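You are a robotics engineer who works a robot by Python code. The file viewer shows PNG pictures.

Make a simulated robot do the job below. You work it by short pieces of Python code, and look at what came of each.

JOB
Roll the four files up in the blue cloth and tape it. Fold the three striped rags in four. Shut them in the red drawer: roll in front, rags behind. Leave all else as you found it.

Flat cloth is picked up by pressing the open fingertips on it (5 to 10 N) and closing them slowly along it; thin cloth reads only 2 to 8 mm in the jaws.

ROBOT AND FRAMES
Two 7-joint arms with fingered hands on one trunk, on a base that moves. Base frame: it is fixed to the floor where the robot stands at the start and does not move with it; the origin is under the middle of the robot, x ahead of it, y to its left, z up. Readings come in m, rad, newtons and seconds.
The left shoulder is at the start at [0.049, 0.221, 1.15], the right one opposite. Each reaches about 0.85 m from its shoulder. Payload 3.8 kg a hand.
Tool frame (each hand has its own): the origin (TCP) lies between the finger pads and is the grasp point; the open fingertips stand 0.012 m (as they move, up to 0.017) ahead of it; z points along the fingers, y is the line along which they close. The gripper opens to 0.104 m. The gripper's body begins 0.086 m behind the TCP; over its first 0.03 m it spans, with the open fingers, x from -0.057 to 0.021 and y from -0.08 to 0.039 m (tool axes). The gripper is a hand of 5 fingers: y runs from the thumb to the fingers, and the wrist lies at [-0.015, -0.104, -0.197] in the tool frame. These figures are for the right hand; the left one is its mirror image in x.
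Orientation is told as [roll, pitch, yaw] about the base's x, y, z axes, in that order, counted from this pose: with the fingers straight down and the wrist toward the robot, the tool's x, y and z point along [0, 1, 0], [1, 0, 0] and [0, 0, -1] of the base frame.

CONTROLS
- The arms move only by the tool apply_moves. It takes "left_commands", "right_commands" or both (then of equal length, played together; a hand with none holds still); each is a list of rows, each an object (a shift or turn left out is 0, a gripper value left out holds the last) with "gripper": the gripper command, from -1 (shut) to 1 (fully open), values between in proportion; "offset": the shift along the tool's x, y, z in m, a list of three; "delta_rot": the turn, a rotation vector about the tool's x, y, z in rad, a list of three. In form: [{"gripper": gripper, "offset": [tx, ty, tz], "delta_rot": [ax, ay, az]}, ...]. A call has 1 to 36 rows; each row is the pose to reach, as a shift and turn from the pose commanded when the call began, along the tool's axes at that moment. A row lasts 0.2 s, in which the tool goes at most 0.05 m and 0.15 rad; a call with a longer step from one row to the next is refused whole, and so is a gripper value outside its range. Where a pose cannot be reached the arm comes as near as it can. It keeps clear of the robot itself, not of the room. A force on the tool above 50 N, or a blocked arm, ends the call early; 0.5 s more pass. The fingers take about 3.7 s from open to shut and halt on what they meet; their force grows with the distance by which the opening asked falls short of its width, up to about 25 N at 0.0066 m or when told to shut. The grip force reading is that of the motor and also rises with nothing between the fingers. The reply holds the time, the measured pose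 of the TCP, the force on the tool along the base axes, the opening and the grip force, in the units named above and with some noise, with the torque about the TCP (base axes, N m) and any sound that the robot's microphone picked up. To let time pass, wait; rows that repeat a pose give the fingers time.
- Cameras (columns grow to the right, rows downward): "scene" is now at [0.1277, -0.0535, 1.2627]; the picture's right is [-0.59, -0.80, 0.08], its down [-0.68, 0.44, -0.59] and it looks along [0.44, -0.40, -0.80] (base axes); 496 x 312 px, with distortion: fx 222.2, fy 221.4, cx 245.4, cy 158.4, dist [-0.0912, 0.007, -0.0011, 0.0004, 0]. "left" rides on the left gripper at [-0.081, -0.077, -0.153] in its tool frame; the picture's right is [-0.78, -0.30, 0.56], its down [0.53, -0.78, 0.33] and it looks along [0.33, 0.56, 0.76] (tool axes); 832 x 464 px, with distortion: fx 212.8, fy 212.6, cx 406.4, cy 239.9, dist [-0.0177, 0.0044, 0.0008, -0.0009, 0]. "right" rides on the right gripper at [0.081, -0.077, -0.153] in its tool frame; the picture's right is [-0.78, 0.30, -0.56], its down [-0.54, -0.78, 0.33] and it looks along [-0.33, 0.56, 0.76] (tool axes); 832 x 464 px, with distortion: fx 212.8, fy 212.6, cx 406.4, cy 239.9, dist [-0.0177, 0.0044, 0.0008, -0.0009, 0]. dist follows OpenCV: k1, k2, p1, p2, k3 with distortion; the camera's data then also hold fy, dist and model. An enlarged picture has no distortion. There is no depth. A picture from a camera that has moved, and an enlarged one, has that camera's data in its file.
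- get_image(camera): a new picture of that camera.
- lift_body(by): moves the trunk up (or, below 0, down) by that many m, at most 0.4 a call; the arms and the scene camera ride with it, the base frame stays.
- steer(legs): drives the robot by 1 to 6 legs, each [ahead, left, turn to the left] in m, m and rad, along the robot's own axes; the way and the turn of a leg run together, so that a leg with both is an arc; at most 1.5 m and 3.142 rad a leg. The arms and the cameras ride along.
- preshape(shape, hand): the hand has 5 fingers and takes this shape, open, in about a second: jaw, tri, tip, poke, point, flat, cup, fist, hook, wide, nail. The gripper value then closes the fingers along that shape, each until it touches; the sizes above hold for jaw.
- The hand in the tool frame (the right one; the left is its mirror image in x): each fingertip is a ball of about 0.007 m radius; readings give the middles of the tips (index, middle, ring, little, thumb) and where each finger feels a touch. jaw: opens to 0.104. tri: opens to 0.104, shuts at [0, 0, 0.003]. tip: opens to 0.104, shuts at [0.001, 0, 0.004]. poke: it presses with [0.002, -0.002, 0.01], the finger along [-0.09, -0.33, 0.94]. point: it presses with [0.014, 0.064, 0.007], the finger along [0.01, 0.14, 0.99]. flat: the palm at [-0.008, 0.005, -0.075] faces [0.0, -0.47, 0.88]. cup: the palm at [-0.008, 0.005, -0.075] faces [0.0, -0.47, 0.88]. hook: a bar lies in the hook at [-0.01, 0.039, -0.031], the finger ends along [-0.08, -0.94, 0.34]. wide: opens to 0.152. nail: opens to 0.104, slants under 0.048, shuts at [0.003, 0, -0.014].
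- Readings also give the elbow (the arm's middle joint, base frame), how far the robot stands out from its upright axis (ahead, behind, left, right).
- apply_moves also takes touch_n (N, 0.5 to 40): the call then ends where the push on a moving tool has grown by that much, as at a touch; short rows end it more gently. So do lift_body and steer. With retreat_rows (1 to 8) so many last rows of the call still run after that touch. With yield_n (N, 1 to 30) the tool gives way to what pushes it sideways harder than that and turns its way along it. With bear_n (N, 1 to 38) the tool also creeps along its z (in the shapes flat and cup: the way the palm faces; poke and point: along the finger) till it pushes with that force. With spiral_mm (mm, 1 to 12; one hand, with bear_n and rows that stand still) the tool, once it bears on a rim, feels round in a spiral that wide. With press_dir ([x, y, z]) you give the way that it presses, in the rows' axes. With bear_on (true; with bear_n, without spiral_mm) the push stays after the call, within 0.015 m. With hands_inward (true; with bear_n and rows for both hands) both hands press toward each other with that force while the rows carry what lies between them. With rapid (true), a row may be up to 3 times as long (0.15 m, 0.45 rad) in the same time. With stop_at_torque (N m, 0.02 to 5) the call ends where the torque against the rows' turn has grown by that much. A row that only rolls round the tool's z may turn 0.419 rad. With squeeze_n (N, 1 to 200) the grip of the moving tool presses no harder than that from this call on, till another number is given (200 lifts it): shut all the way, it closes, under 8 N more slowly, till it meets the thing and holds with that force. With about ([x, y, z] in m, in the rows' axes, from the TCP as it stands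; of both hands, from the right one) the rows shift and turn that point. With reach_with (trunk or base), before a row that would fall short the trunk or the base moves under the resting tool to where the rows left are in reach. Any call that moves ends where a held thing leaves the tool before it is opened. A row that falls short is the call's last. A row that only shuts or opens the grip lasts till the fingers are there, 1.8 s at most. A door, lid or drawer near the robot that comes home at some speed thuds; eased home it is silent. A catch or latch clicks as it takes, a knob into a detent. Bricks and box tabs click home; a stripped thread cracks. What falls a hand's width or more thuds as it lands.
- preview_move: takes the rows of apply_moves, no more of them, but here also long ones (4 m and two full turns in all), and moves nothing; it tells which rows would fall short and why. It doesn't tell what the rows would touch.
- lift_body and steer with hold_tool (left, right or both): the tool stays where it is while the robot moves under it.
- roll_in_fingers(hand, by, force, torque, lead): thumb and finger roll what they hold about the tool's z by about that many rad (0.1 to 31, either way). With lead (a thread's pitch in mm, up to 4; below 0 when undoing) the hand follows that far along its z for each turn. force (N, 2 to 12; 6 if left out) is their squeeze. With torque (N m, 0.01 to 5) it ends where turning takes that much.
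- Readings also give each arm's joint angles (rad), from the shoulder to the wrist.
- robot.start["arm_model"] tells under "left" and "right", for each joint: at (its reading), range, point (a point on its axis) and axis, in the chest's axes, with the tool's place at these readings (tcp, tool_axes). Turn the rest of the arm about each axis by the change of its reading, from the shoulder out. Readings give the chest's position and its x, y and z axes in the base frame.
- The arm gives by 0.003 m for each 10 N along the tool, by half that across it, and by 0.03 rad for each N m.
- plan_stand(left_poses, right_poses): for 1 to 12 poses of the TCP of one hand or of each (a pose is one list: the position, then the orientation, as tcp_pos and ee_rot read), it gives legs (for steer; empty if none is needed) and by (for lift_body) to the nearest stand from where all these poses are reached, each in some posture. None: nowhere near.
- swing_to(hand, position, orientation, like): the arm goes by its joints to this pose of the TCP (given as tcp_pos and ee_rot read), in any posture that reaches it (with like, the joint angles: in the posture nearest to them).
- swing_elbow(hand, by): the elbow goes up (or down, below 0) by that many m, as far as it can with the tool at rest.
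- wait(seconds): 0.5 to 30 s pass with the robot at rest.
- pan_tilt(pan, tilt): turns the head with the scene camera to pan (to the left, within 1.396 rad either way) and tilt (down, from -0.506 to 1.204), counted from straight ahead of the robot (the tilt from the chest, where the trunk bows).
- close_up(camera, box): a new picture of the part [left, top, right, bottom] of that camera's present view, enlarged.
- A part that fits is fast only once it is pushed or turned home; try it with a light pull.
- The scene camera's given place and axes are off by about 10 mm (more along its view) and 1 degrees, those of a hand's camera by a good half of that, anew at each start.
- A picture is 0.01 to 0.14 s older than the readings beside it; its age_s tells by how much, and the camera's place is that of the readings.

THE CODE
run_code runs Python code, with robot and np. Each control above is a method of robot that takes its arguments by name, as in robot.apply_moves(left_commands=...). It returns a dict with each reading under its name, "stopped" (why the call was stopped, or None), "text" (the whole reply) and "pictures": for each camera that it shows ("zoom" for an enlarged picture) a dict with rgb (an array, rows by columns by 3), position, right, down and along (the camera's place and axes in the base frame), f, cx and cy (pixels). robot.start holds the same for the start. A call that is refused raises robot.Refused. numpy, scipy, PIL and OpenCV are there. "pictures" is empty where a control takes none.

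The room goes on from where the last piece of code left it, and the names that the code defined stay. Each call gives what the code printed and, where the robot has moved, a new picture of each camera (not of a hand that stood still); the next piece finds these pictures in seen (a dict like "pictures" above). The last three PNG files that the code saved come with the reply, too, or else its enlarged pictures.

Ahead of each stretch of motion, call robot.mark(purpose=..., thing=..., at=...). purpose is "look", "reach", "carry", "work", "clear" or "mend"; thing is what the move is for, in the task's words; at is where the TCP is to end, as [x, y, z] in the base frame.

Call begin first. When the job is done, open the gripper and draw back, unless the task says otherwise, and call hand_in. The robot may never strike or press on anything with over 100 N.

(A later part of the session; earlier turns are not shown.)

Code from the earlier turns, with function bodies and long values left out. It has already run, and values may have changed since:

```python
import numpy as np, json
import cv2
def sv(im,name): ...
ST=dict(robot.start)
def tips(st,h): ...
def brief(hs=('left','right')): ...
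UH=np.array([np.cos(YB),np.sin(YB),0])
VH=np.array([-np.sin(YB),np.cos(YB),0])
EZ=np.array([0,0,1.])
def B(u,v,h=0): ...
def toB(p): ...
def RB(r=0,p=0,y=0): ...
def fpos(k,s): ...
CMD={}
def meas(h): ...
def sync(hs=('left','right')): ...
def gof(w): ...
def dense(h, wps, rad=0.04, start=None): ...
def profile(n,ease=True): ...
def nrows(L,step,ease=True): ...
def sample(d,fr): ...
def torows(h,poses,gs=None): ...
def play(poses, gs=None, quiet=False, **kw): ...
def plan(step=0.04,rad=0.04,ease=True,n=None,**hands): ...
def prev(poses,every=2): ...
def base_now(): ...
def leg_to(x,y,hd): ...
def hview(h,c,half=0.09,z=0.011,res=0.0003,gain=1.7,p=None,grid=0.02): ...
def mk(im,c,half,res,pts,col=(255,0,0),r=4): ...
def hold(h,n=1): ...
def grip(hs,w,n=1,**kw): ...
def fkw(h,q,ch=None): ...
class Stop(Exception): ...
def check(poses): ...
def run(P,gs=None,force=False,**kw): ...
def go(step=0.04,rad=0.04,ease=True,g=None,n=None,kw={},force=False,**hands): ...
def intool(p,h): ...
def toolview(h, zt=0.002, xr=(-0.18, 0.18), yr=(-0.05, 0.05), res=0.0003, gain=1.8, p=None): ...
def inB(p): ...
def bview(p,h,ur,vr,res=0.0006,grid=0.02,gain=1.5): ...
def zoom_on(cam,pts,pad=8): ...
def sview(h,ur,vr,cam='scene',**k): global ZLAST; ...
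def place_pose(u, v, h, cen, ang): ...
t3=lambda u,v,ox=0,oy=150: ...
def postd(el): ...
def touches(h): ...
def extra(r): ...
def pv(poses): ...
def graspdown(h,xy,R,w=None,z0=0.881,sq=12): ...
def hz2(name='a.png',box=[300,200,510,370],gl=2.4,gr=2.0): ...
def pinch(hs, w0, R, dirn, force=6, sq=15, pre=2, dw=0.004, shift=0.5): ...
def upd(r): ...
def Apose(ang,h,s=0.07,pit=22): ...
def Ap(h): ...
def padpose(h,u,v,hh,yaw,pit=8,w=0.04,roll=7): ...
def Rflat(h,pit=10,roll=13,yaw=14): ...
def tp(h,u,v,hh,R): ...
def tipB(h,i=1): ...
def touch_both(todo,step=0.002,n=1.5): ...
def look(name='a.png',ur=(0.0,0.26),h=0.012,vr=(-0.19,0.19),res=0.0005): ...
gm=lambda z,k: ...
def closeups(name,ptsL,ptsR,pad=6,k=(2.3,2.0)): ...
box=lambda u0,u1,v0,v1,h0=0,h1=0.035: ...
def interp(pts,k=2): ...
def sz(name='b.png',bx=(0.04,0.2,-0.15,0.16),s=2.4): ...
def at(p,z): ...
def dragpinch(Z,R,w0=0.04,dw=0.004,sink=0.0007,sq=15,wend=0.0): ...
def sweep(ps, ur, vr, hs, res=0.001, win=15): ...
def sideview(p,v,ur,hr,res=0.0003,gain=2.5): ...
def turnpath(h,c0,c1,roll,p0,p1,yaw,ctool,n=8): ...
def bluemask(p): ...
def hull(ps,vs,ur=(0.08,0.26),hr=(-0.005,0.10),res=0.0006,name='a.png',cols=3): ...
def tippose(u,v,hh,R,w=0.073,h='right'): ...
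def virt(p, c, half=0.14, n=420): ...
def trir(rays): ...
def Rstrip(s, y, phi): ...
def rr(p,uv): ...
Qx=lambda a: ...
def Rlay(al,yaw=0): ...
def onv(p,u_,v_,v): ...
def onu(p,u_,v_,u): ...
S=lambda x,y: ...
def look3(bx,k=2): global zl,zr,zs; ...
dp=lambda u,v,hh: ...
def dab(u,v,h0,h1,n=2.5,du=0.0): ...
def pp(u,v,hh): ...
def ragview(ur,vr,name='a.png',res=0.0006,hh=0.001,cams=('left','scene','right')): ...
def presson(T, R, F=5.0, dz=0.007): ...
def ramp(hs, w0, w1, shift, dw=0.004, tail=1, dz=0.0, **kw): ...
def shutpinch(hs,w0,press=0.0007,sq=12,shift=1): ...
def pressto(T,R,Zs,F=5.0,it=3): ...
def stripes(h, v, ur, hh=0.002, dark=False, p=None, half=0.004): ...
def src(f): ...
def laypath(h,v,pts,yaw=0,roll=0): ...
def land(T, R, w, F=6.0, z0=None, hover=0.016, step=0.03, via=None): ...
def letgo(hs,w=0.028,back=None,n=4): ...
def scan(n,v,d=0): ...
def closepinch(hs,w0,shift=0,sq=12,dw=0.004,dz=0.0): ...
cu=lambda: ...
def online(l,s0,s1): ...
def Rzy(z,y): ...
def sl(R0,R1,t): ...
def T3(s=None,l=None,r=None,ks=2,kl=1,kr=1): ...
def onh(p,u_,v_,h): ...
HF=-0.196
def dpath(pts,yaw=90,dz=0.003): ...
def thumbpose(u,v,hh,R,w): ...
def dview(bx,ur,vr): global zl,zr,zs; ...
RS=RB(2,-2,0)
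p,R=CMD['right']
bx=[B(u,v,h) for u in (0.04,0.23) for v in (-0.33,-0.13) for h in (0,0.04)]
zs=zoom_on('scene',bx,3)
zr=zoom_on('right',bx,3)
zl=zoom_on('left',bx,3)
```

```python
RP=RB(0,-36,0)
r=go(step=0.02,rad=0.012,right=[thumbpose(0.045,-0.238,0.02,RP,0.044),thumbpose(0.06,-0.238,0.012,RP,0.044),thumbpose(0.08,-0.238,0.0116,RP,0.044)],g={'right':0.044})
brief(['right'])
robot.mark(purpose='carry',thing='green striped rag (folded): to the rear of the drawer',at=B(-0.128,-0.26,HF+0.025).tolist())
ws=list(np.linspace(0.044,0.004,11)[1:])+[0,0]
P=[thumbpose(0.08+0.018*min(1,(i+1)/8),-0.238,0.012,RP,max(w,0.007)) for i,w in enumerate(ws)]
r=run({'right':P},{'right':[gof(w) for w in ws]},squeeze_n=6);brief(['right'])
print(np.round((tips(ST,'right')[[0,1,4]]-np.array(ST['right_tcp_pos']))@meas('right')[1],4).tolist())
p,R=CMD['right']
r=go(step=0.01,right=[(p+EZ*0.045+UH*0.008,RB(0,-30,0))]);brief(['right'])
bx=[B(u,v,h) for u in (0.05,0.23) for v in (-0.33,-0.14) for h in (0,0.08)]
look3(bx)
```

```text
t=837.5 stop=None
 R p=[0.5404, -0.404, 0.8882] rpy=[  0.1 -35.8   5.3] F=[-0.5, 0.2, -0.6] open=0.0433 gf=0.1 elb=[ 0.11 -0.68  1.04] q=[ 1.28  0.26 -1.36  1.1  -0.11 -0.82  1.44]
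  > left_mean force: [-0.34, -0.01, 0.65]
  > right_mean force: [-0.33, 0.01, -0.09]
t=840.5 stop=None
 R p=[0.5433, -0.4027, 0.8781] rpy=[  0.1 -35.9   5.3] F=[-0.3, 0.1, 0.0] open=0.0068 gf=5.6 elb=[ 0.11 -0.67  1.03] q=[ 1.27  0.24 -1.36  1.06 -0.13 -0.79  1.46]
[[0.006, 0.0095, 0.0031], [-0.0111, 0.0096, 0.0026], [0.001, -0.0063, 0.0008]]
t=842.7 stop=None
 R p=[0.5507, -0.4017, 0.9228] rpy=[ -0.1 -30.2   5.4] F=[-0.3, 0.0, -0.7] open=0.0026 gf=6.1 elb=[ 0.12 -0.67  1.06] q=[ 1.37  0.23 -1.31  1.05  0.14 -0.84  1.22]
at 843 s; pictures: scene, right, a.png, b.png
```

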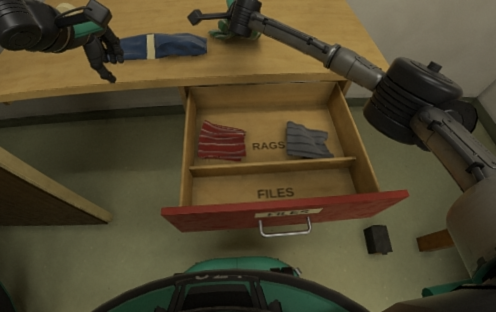

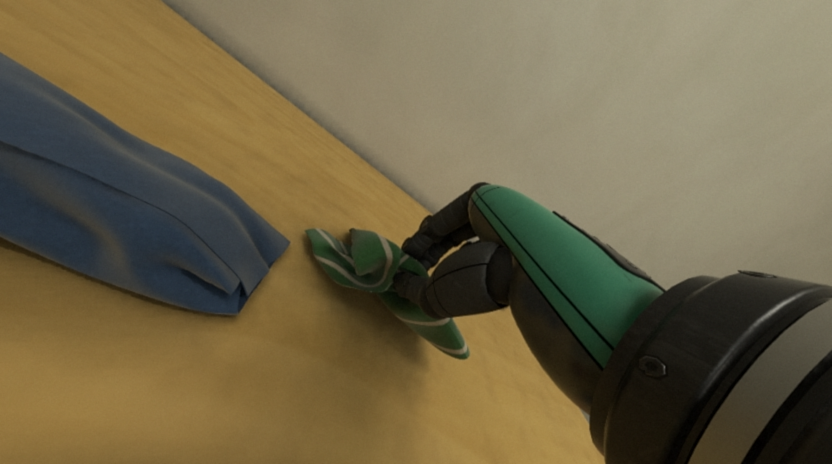

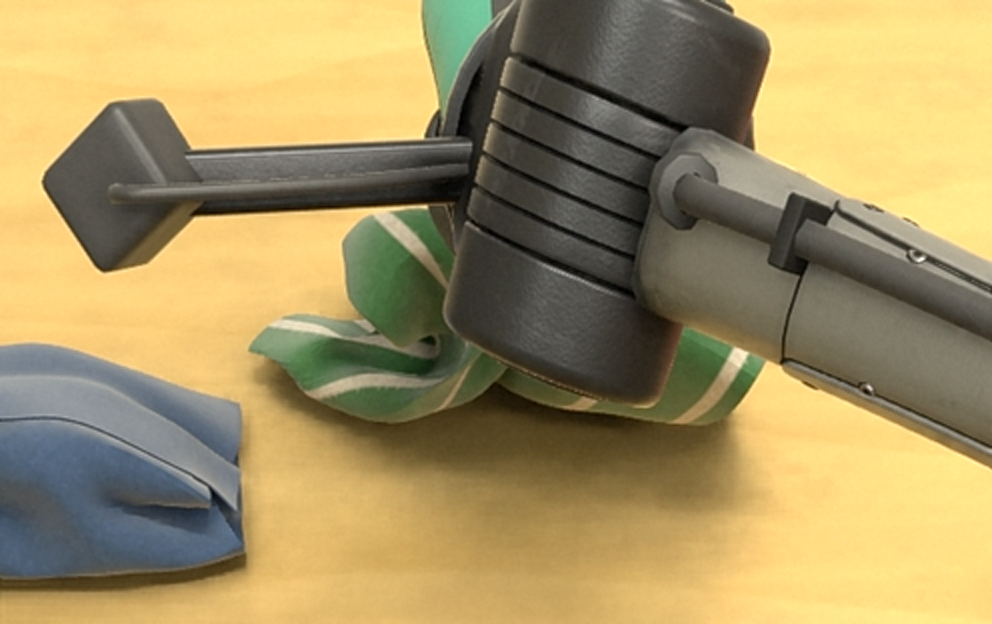

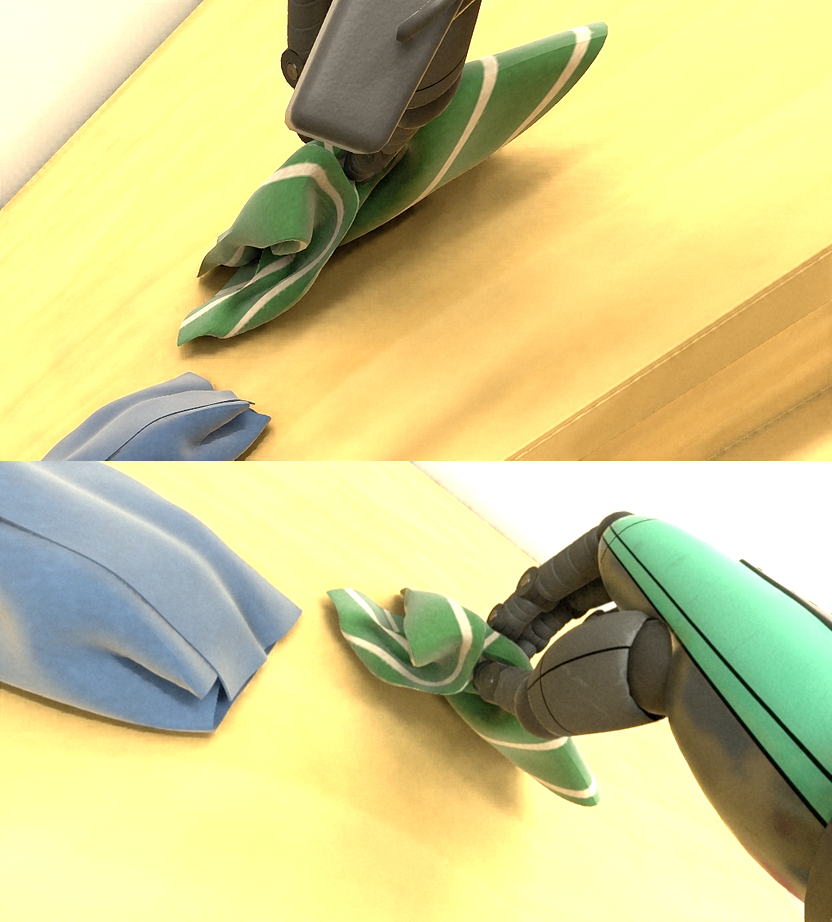

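```python
r=go(step=0.022,rad=0.03,right=[(B(0.12,-0.238,0.13),RB(0,-15,0)),(B(0.09,-0.245,0.185),RB(0,-6,10)),(B(-0.09,-0.31,0.18),RB(0,-4,70)),(B(-0.128,-0.34,0.10),RB(0,-2,90)),(B(-0.128,-0.345,-0.01),RB(0,0,90))])
brief(['right'])
bx=[B(u,v,h) for u in (-0.22,-0.05) for v in (-0.44,-0.26) for h in (-0.2,0.0)]
look3(bx)
```

```text
t=850.0 stop=None
 R p=[0.3189, -0.5316, 0.8475] rpy=[-0.1 -0.2 95.4] F=[0.0, -0.1, -0.9] open=0.0026 gf=5.8 elb=[ 0.06 -0.81  1.03] q=[ 1.08  0.73 -0.94  1.46  1.65 -1.33 -1.05]
at 851 s; pictures: scene, right, a.png, b.png
```

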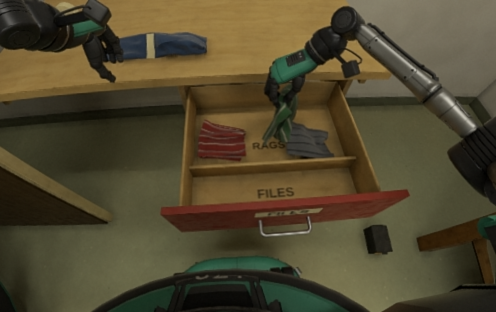

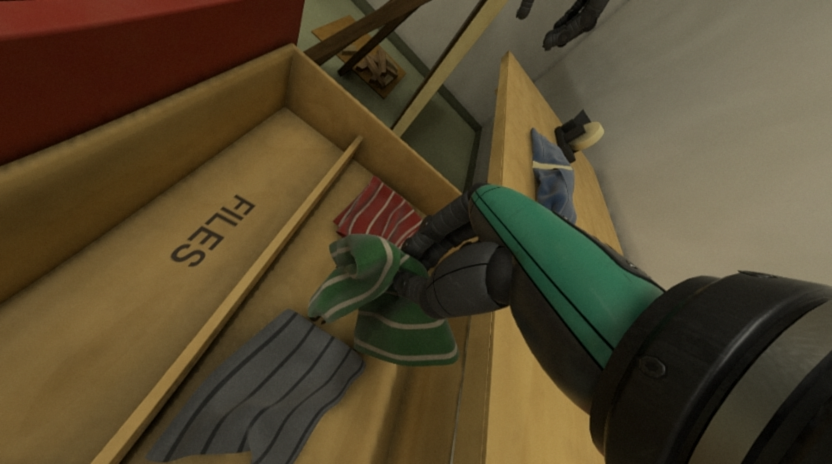

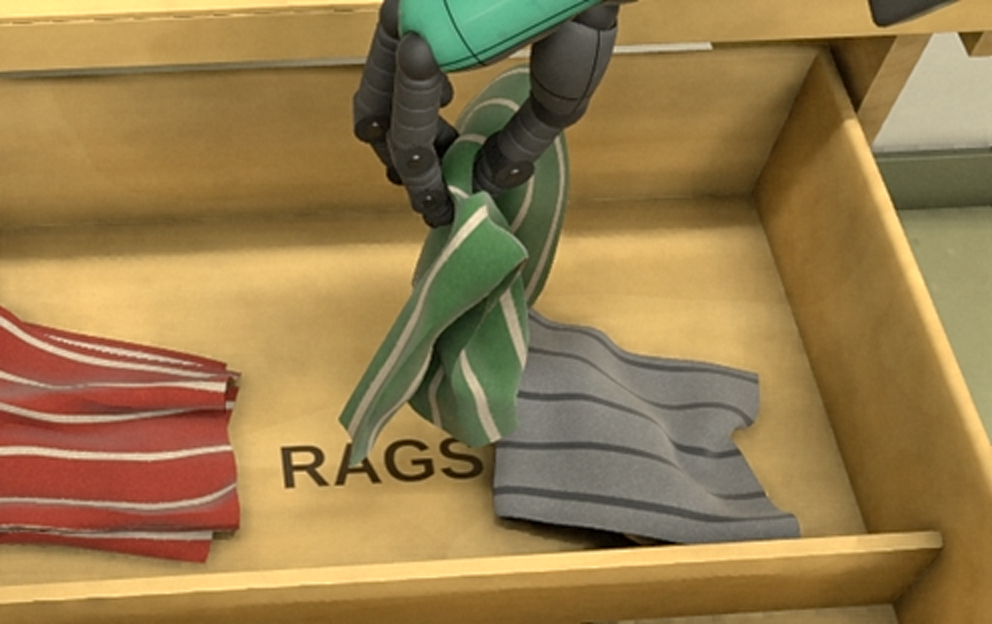

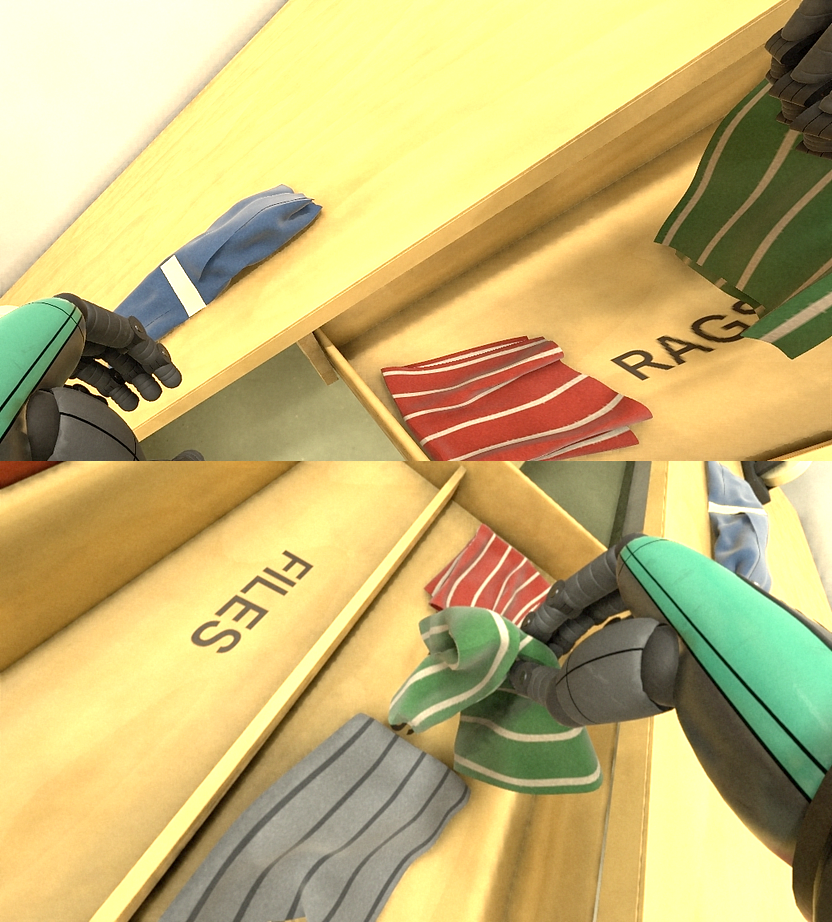

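```python
r=go(step=0.016,rad=0.02,right=dpath([(-0.14,-0.378,0.155,0),(-0.13,-0.372,0.12,3),(-0.12,-0.338,0.088,10),(-0.118,-0.295,0.056,18),(-0.118,-0.25,0.032,26)],yaw=92))
brief(['right'])
bx=[B(u,v,h) for u in (-0.22,-0.04) for v in (-0.42,-0.20) for h in (-0.2,-0.14)]
look3(bx)
```

```text
t=854.5 stop=None
 R p=[0.3207, -0.4363, 0.6971] rpy=[ 0.  26.3 97.2] F=[0.0, -0.3, -0.5] open=0.0024 gf=5.9 elb=[ 0.09 -0.66  1.  ] q=[ 1.14  0.2  -1.29  0.97  1.17 -1.26 -0.9 ]
at 855 s; pictures: scene, right, a.png, b.png
```

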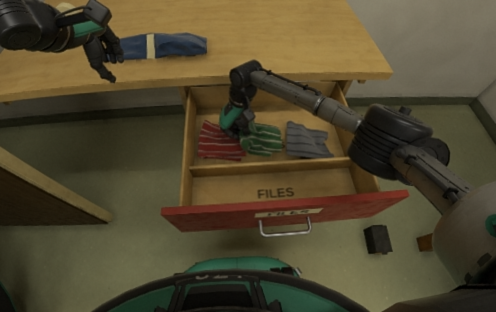

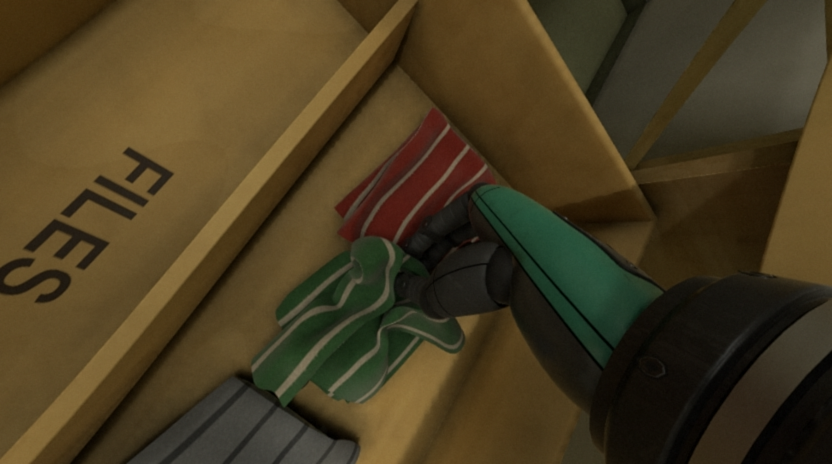

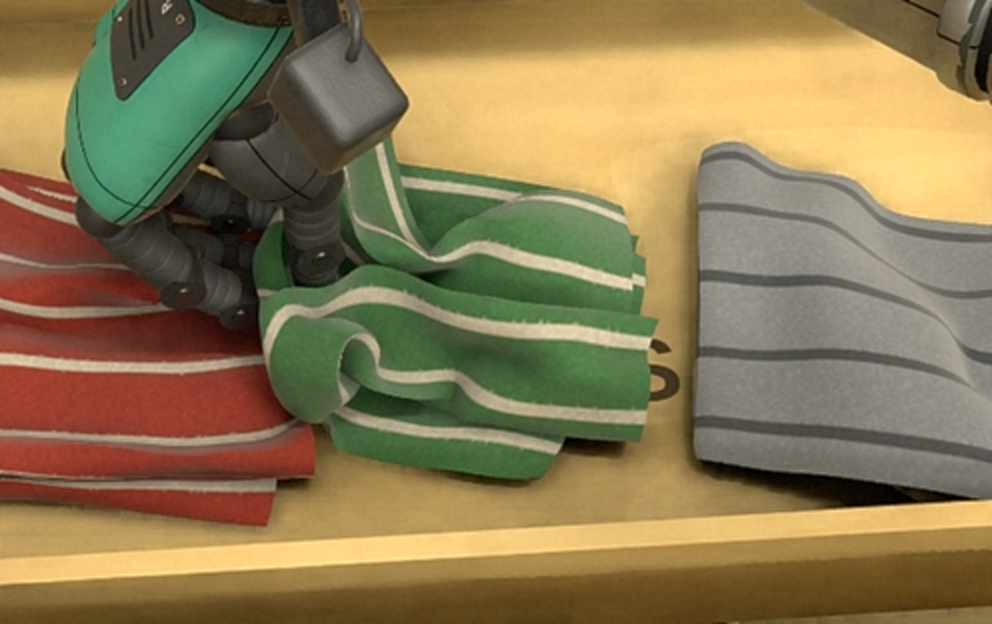

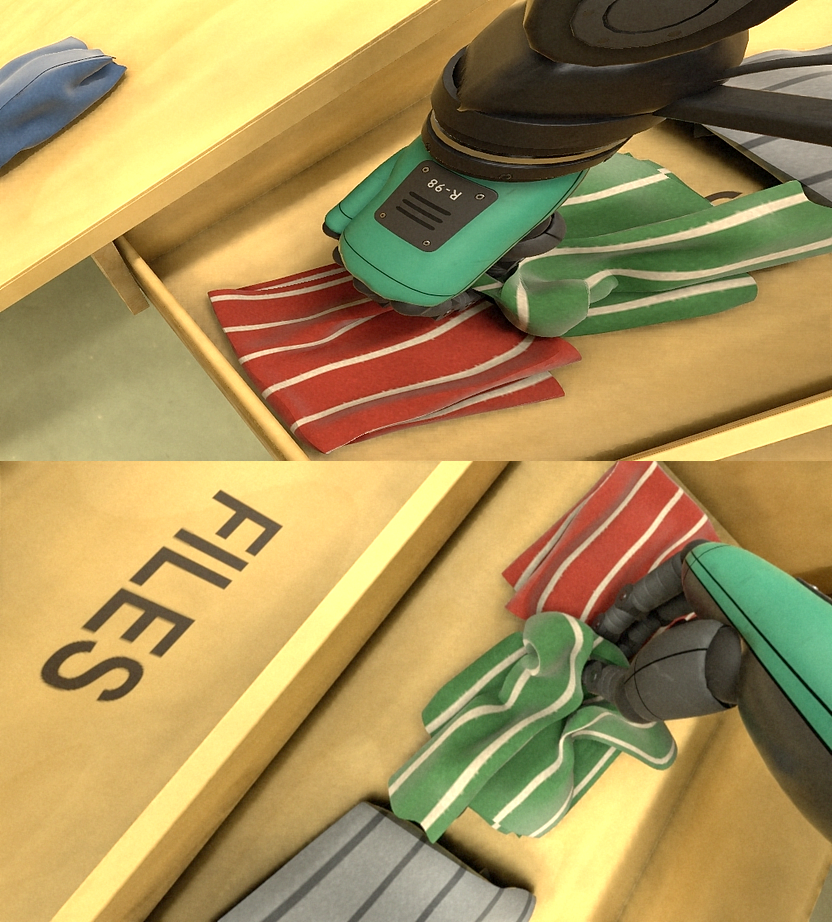

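```python
robot.mark(purpose='clear',thing='green striped rag: let go in the drawer',at=B(-0.13,-0.3,HF+0.13).tolist())
p,R=CMD['right']
r=run({'right':[(p+EZ*0.001,R)]*3+[(p+EZ*(0.001+0.001*k)+VH*0.006*k,R) for k in range(1,7)]},{'right':[gof(0.02)]*9})
p,R=CMD['right']
r=go(step=0.025,rad=0.02,right=[(p+EZ*0.04+VH*0.005,RB(0,14,90)),(B(-0.125,-0.26,HF+0.13),RB(0,4,60)),(B(-0.125,-0.33,HF+0.14),RB(0,0,20))],g={'right':0.012})
brief(['right'])
dview([B(u,v,h) for u in (-0.22,-0.04) for v in (-0.41,-0.19) for h in (-0.2,-0.15)],(-0.23,-0.02),(-0.42,-0.19))
```

```text
t=861.8 stop=None
 R p=[0.3204, -0.5163, 0.802] rpy=[ 0.   0.1 25.2] F=[0.0, -0.1, -0.6] open=0.0139 gf=0.1 elb=[ 0.01 -0.83  0.99] q=[ 0.84  0.79 -0.96  1.87  0.65 -1.1   0.6 ]
at 862 s; pictures: scene, right, a.png, b.png, c.png
```

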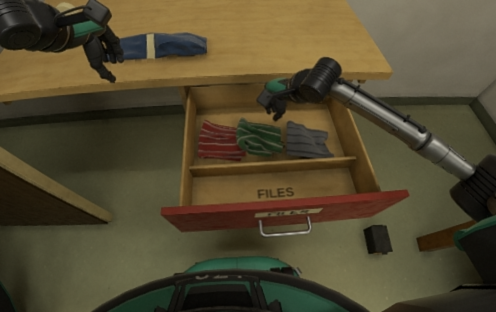

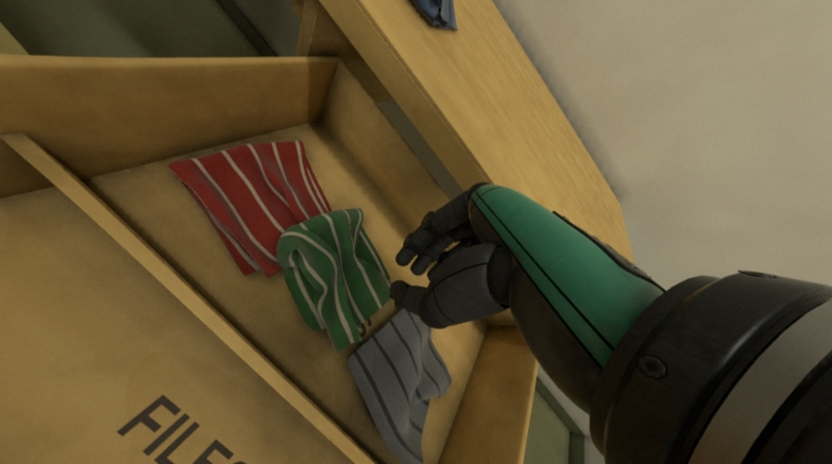

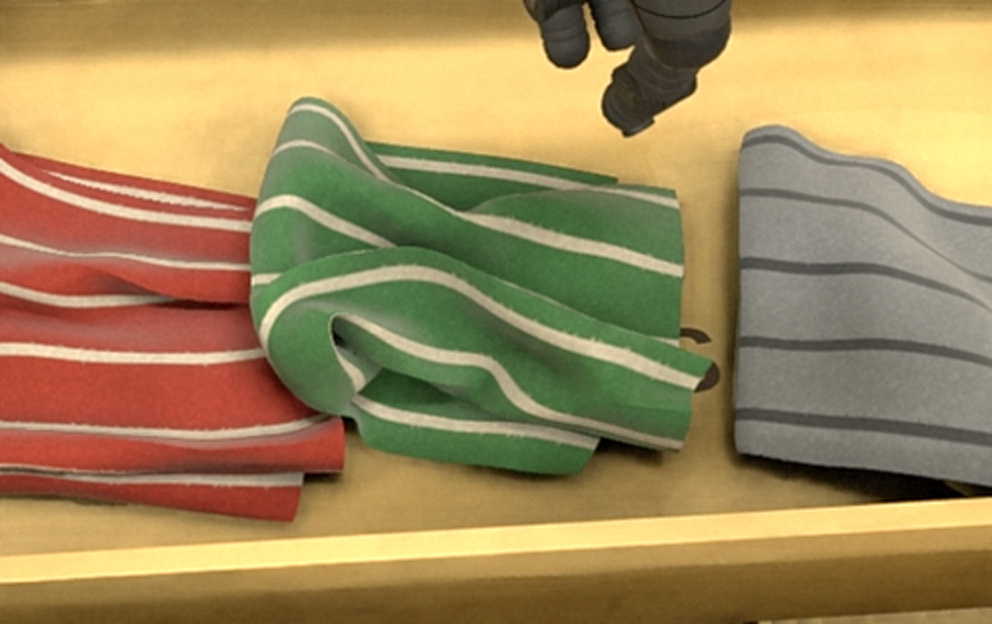

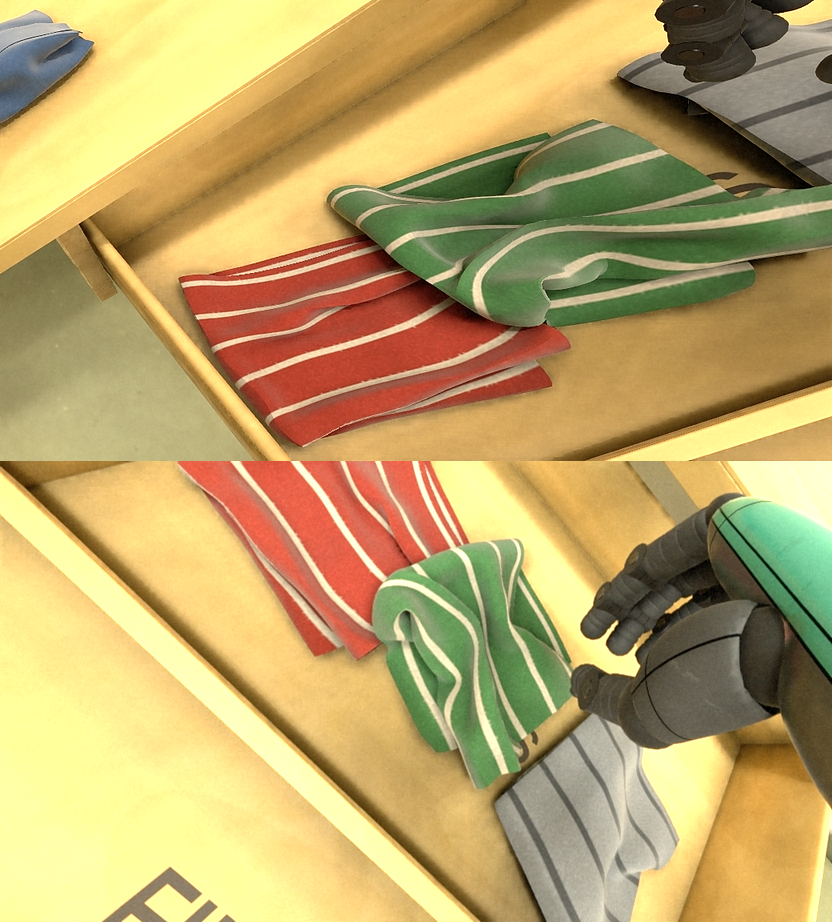

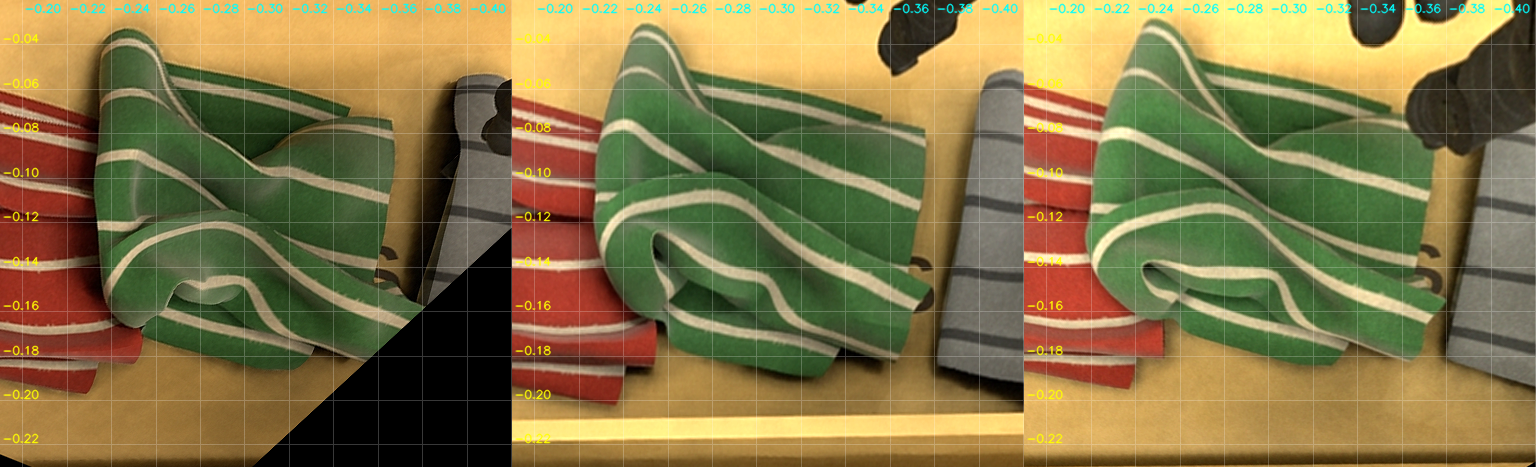

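```python
def hsweep(zA,zB,ur,vr,hs,res=0.001,win=9):
    A=[];best=None
    for hh in hs:
        a=bview(zA,HF+hh,ur,vr,res=res,gain=2.0,grid=10)[...,:3].astype(np.float32).mean(2);b=bview(zB,HF+hh,ur,vr,res=res,gain=2.0,grid=10)[...,:3].astype(np.float32).mean(2)
        f=lambda x:cv2.GaussianBlur(x,(0,0),win/2)
        a=a-f(a);b=b-f(b);A.append(f(a*b)/np.sqrt((f(a*a)+4)*(f(b*b)+4)))
    A=np.array(A);return np.array(hs)[A.argmax(0)],A.max(0)
ur,vr=(-0.21,-0.03),(-0.40,-0.20)
Hm,Q=hsweep(zs,zr,ur,vr,np.arange(0,0.06,0.002))
Hm2,Q2=hsweep(zl,zr,ur,vr,np.arange(0,0.06,0.002))
np.set_printoptions(linewidth=200)
print('rows u from -0.04 down by .01; cols v from -0.21 by .02')
print(np.where(Q2>0.5,Hm2*1000,-1)[10::10,10::20].astype(int))
print(np.where(Q>0.5,Hm*1000,-1)[10::10,10::20].astype(int))
```

```text
rows u from -0.04 down by .01; cols v from -0.21 by .02
[[-1  4 -1 -1 14  8 -1 -1 -1 -1]
 [-1 -1 -1 -1 24 22 -1 -1 -1 -1]
 [-1 -1 -1 -1 26 30 -1 -1 38 -1]
 [-1 -1 -1 -1 26 34 38 -1 40 -1]
 [-1 -1 -1 -1  2 38 50 52 -1 -1]
 [44 -1 -1 -1  6 -1 52 56 -1 -1]
 [48 50 -1 -1 -1 -1 -1 -1 -1 50]
 [-1 52 -1 -1 -1 -1 54 -1 -1 52]
 [-1 -1 -1 -1 -1 -1 56 -1 -1  2]
 [28 -1 48 48 -1 20 -1 -1 -1  8]
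 [32 46 46 44 -1 20 10 -1 -1 -1]
 [32 -1 -1 48 -1  6 12  0 -1 -1]
 [34 24 -1 -1 -1  6 12  0 -1 -1]
 [48 26 -1 -1 -1 -1 -1 -1 -1 -1]
 [52 -1 -1 -1 -1 -1 -1 -1 -1 -1]
 [-1 -1 -1 -1 -1 24  2 -1 -1 -1]
 [-1 -1 -1 -1 -1 -1 -1 -1 -1 -1]]
[[-1 -1 10 14 -1 -1  0 -1 -1 -1]
 [-1 -1 -1 -1 -1 -1 -1 -1 -1 -1]
 [-1 -1 24  8 -1 -1 -1  0 -1 -1]
 [-1 -1 26 -1 -1 -1 -1  0 -1 -1]
 [24 -1 28 -1 -1 -1 -1  4 -1 -1]
 [ 6 -1 26 16 28 20 12  8  0 14]
 [ 8 -1 22 16 28 20 10  8  0 12]
 [ 4 -1 -1 -1 -1  0 12  6  0 12]
 [58 28 32 28 32 30 -1  6  0  8]
 [ 4 -1 32 28 32 32 -1 -1  0 10]
 [ 4 -1 -1 -1 12 36 -1 -1 -1 10]
 [ 4 -1 -1  0 12 14 38 34 -1  6]
 [ 4  4 -1  0  0 16 36 34 26 10]
 [ 4  4 -1  0  2  6 38 30 26 12]
 [ 4  2 -1 36 58 -1  6  8 -1  8]
 [ 2 44 -1 -1 44 -1 -1 -1 -1  6]
 [-1 32 -1 -1 -1 -1 -1 -1 -1 52]]
at 862 s; pictures: none, as the robot has not moved
```

```python
robot.mark(purpose='mend',thing='green striped rag: smooth it flat',at=B(-0.11,-0.28,HF+0.02).tolist())
RS=RB(2,0,-8)
r=go(step=0.025,rad=0.02,right=[(B(-0.111,-0.28,HF+0.08),RS),(B(-0.111,-0.28,HF+0.04),RS)],g={'right':0.016})
r=touch_both({'right':(B(-0.111,-0.28,HF+0.019),RS)},step=0.005,n=2.5);brief(['right']);print(toB(meas('right')[0])[2]-HF)
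r=ramp(['right'],0.016,0.082,-0.1,dw=0.006,tail=2)
dview([B(u,v,h) for u in (-0.22,-0.04) for v in (-0.41,-0.19) for h in (-0.2,-0.15)],(-0.23,-0.02),(-0.42,-0.19))
```

```text
t=866.0 stop=None
 R p=[0.3311, -0.4647, 0.6811] rpy=[ 1.9  0.1 -2.6] F=[0.1, -0.2, -0.1] open=0.0173 gf=0.1 elb=[ 0.01 -0.74  0.93] q=[ 0.72  0.43 -1.05  1.51  0.13 -1.15  1.16]
0.01910000000000006
  > left_mean force: [-0.36, -0.17, 0.7]
  > right_mean force: [0.2, -0.23, -0.47]
t=871.7 stop=None
 R p=[0.3277, -0.4645, 0.6808] rpy=[ 1.9  0.1 -2.6] F=[0.3, -0.2, -0.6] open=0.0818 gf=0.1 elb=[ 0.01 -0.74  0.93] q=[ 0.71  0.43 -1.05  1.52  0.13 -1.16  1.17]
None [[-0.0656, -0.2803, -0.1811], [-0.068, -0.2958, -0.182], [-0.1631, -0.2719, -0.1803]]
at 872 s; pictures: scene, right, a.png, b.png, c.png
```

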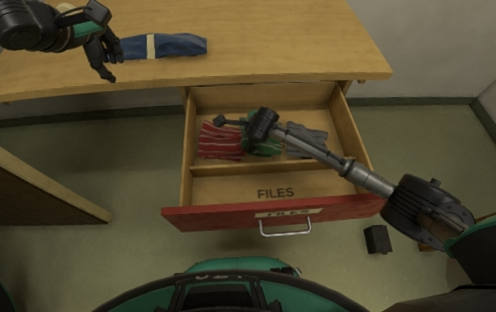

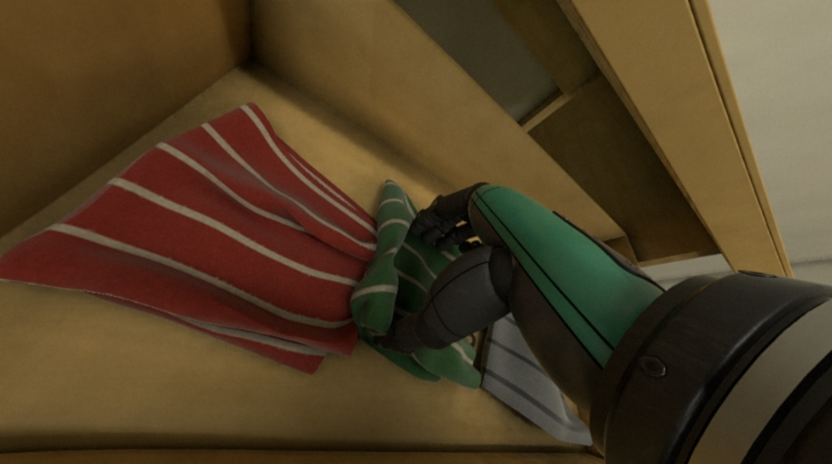

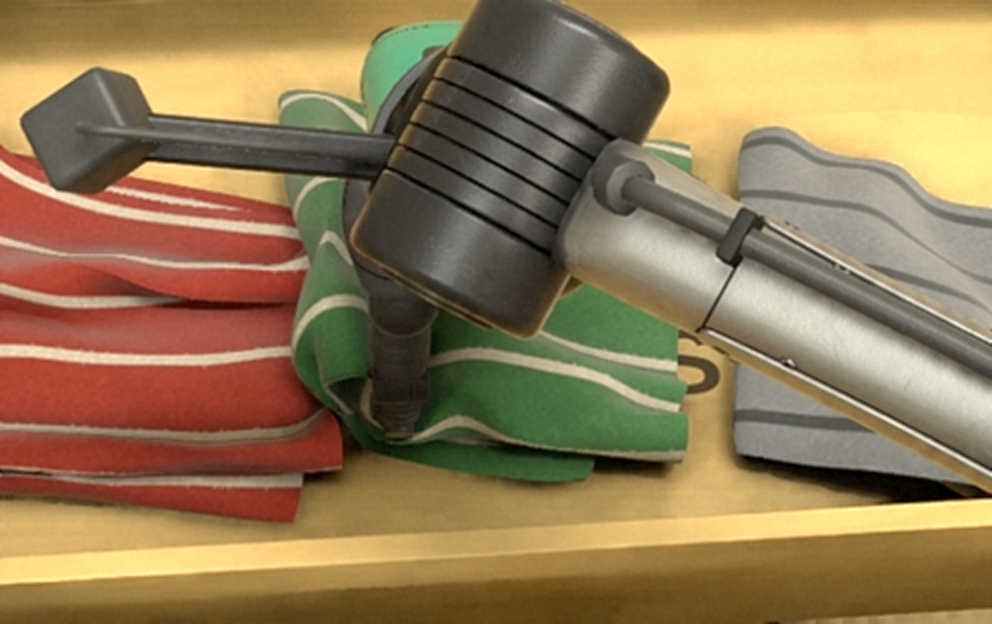

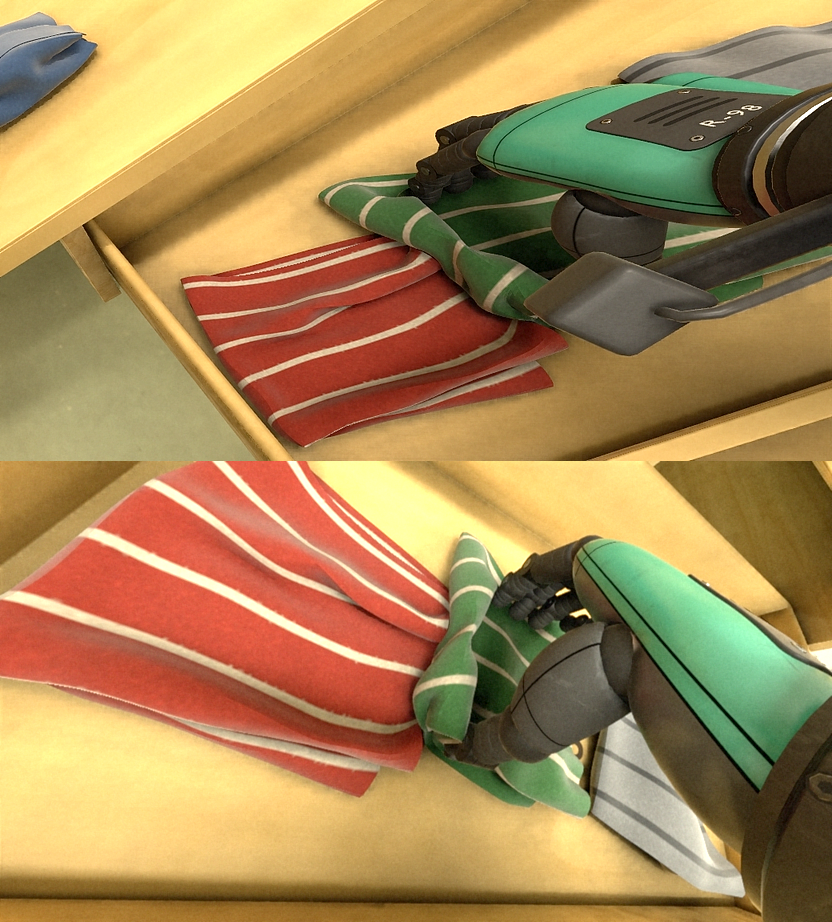

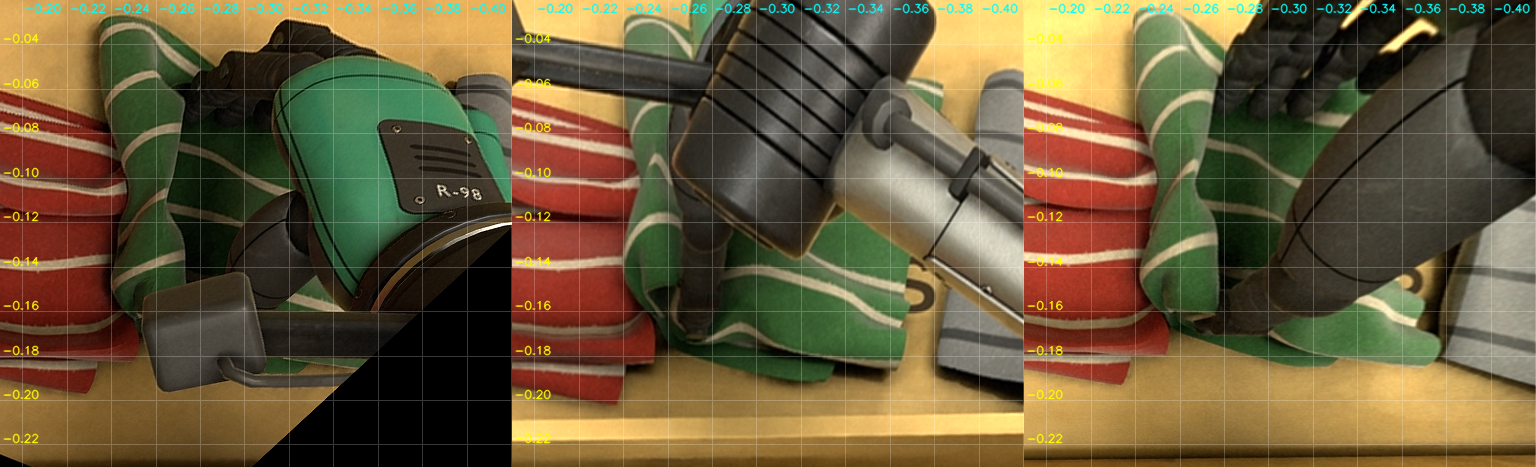

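```python
p,R=CMD['right']
r=go(step=0.006,rad=0,right=[(p-EZ*0.003,R),(p-EZ*0.003-VH*0.012,R)])
p,R=CMD['right']
robot.mark(purpose='clear',thing='green striped rag',at=B(-0.13,-0.44,HF+0.12).tolist())
r=go(step=0.025,rad=0.02,right=[(p+EZ*0.06,R),(B(-0.125,-0.36,HF+0.11),RB(0,0,-4)),(B(-0.135,-0.46,HF+0.11),RB(2,0,-8))],g={'right':0.06})
brief(['right'])
dview([B(u,v,h) for u in (-0.22,-0.04) for v in (-0.41,-0.19) for h in (-0.2,-0.15)],(-0.23,-0.02),(-0.42,-0.19))
```

```text
t=875.8 stop=None
 R p=[0.3239, -0.6465, 0.7726] rpy=[ 1.8 -0.1 -2.7] F=[0.0, -0.2, -0.6] open=0.0597 gf=0.1 elb=[-0.04 -0.88  1.01] q=[ 0.63  1.01 -0.83  1.91  0.5  -1.08  1.01]
at 876 s; pictures: scene, right, a.png, b.png, c.png
```

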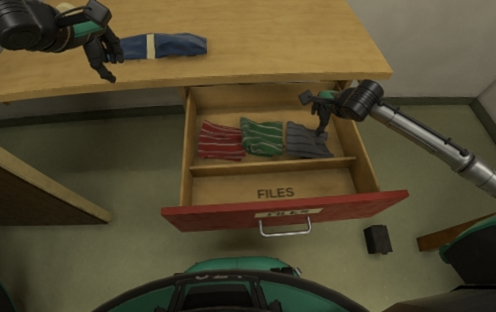

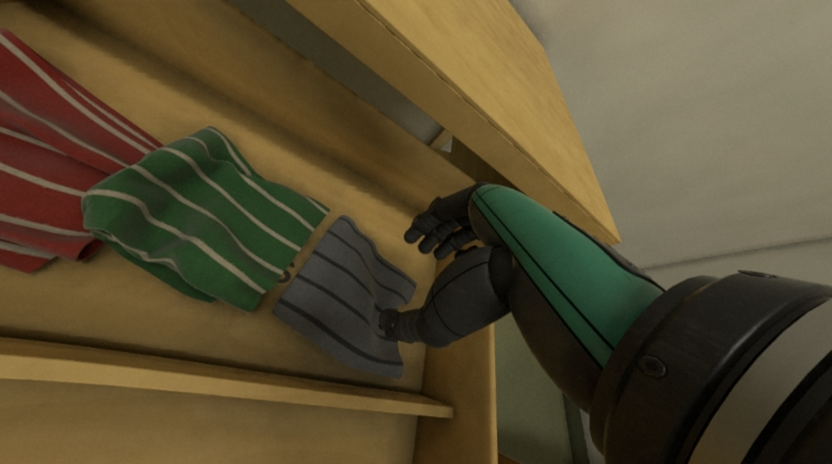

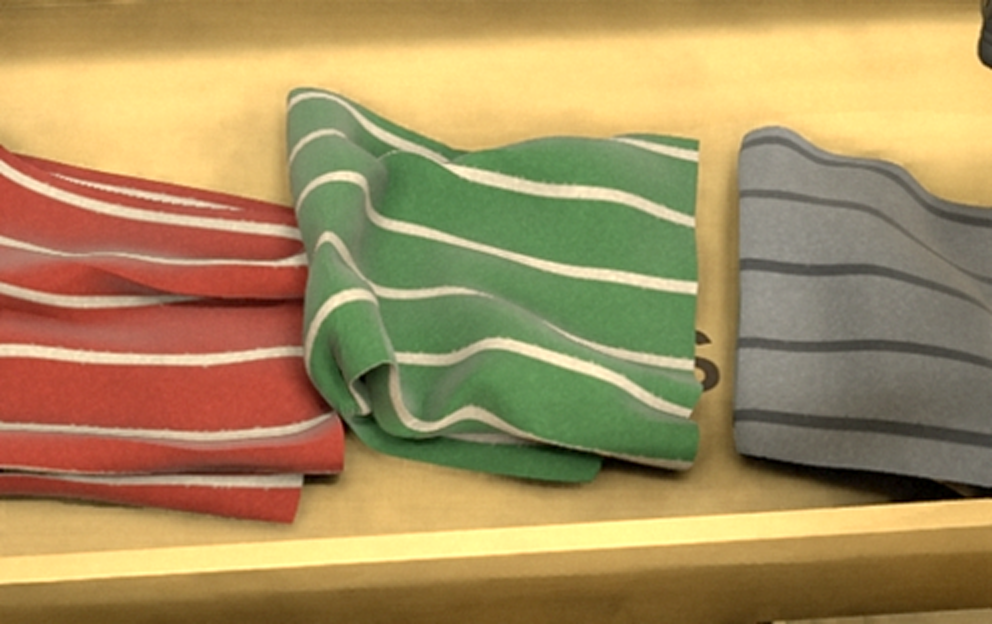

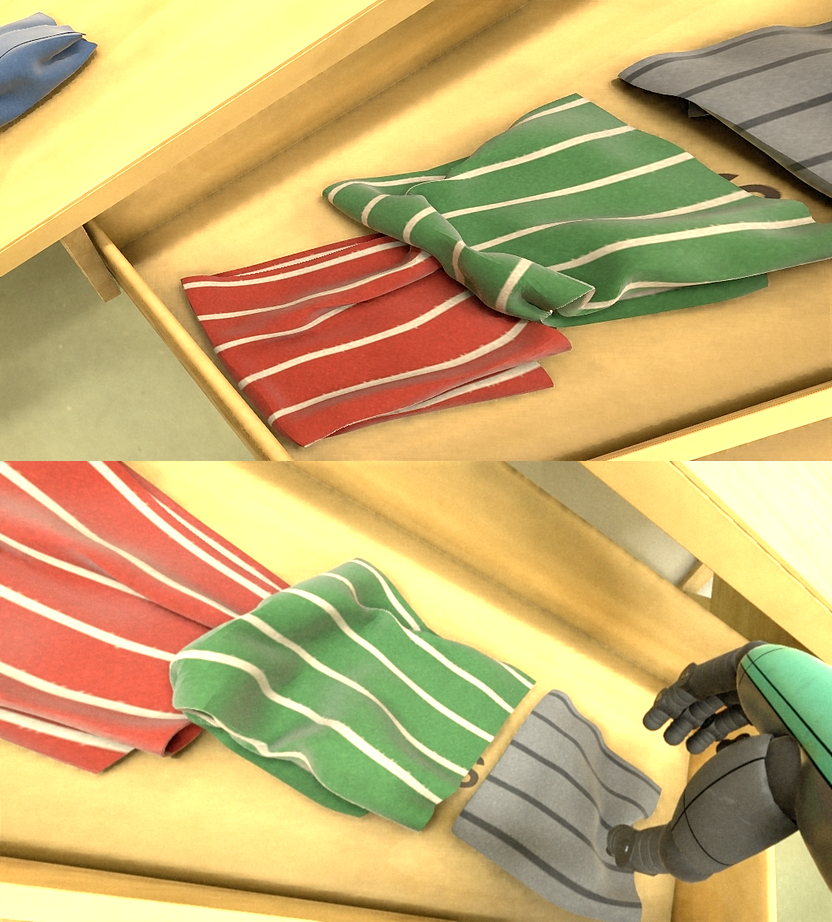

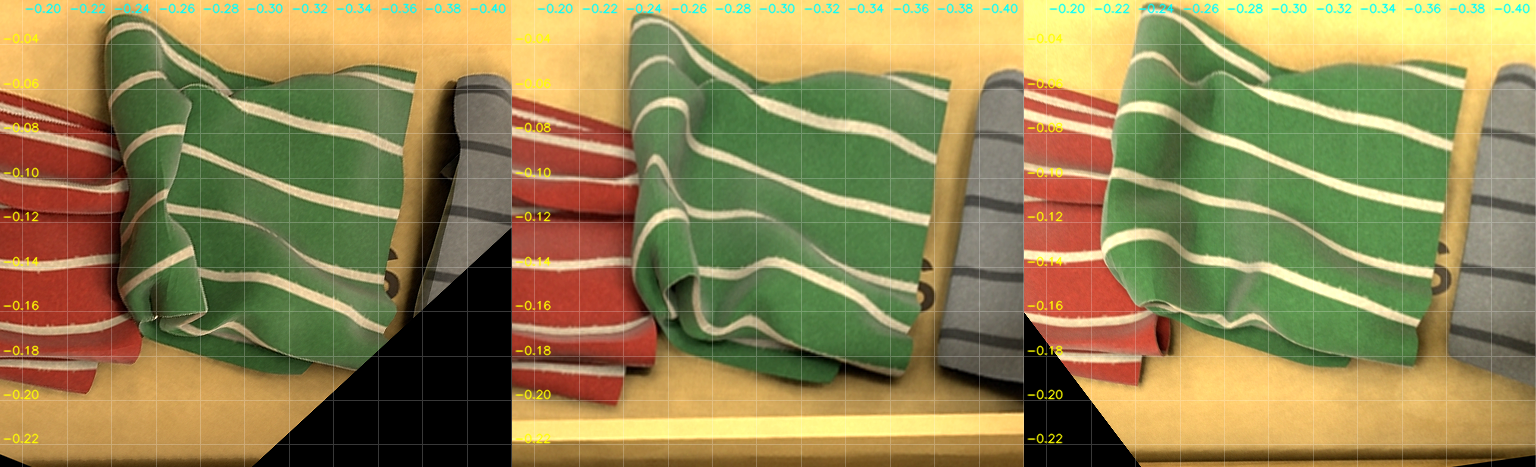

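```python
dview([B(u,v,h) for u in (-0.23,-0.04) for v in (-0.56,-0.37) for h in (-0.2,-0.15)],(-0.24,-0.03),(-0.58,-0.36))
ur,vr=(-0.22,-0.04),(-0.56,-0.37)
Hm,Q=hsweep(zs,zr,ur,vr,np.arange(0,0.06,0.002))
print('rows u from -0.05 down by .01; cols v from -0.38 by .02')
print(np.where(Q>0.5,Hm*1000,-1)[10::10,10::20].astype(int))
```

```text
rows u from -0.05 down by .01; cols v from -0.38 by .02
[[-1 -1  4 10  0 -1 -1 -1 -1 -1]
 [-1  0  6  0  0 -1 -1 -1 -1 -1]
 [ 0  8  8  4  2 -1 -1 -1 -1 16]
 [-1 10 12 12  0 -1 -1 -1 -1 16]
 [-1 12 14 14 -1 -1 -1 -1 -1 16]
 [ 0 12 12 16 10 -1 -1 -1  0 14]
 [-1 12 14 20 -1  0 -1 -1  2  8]
 [-1 12 14 22 -1  2  4  6 -1 -1]
 [-1 10 -1 22 20 -1 -1 -1 -1 -1]
 [-1 10 14 24 22  8 -1 -1 -1 -1]
 [-1 10 14 24 26  8 -1 -1 -1 -1]
 [-1 10 16 26 28 -1 -1 -1 -1 -1]
 [ 8 12 16 26 28 -1 -1 -1 -1 -1]
 [ 4 -1 16 24 28 -1  8  6 -1 18]
 [-1  2 -1 24 28 26 -1 -1 -1 18]
 [-1 -1 48 20 28 26  6  6 -1 -1]
 [-1 58 52 -1 -1  0  6  6 -1 -1]]
at 876 s; pictures: a.png, b.png, c.png
```

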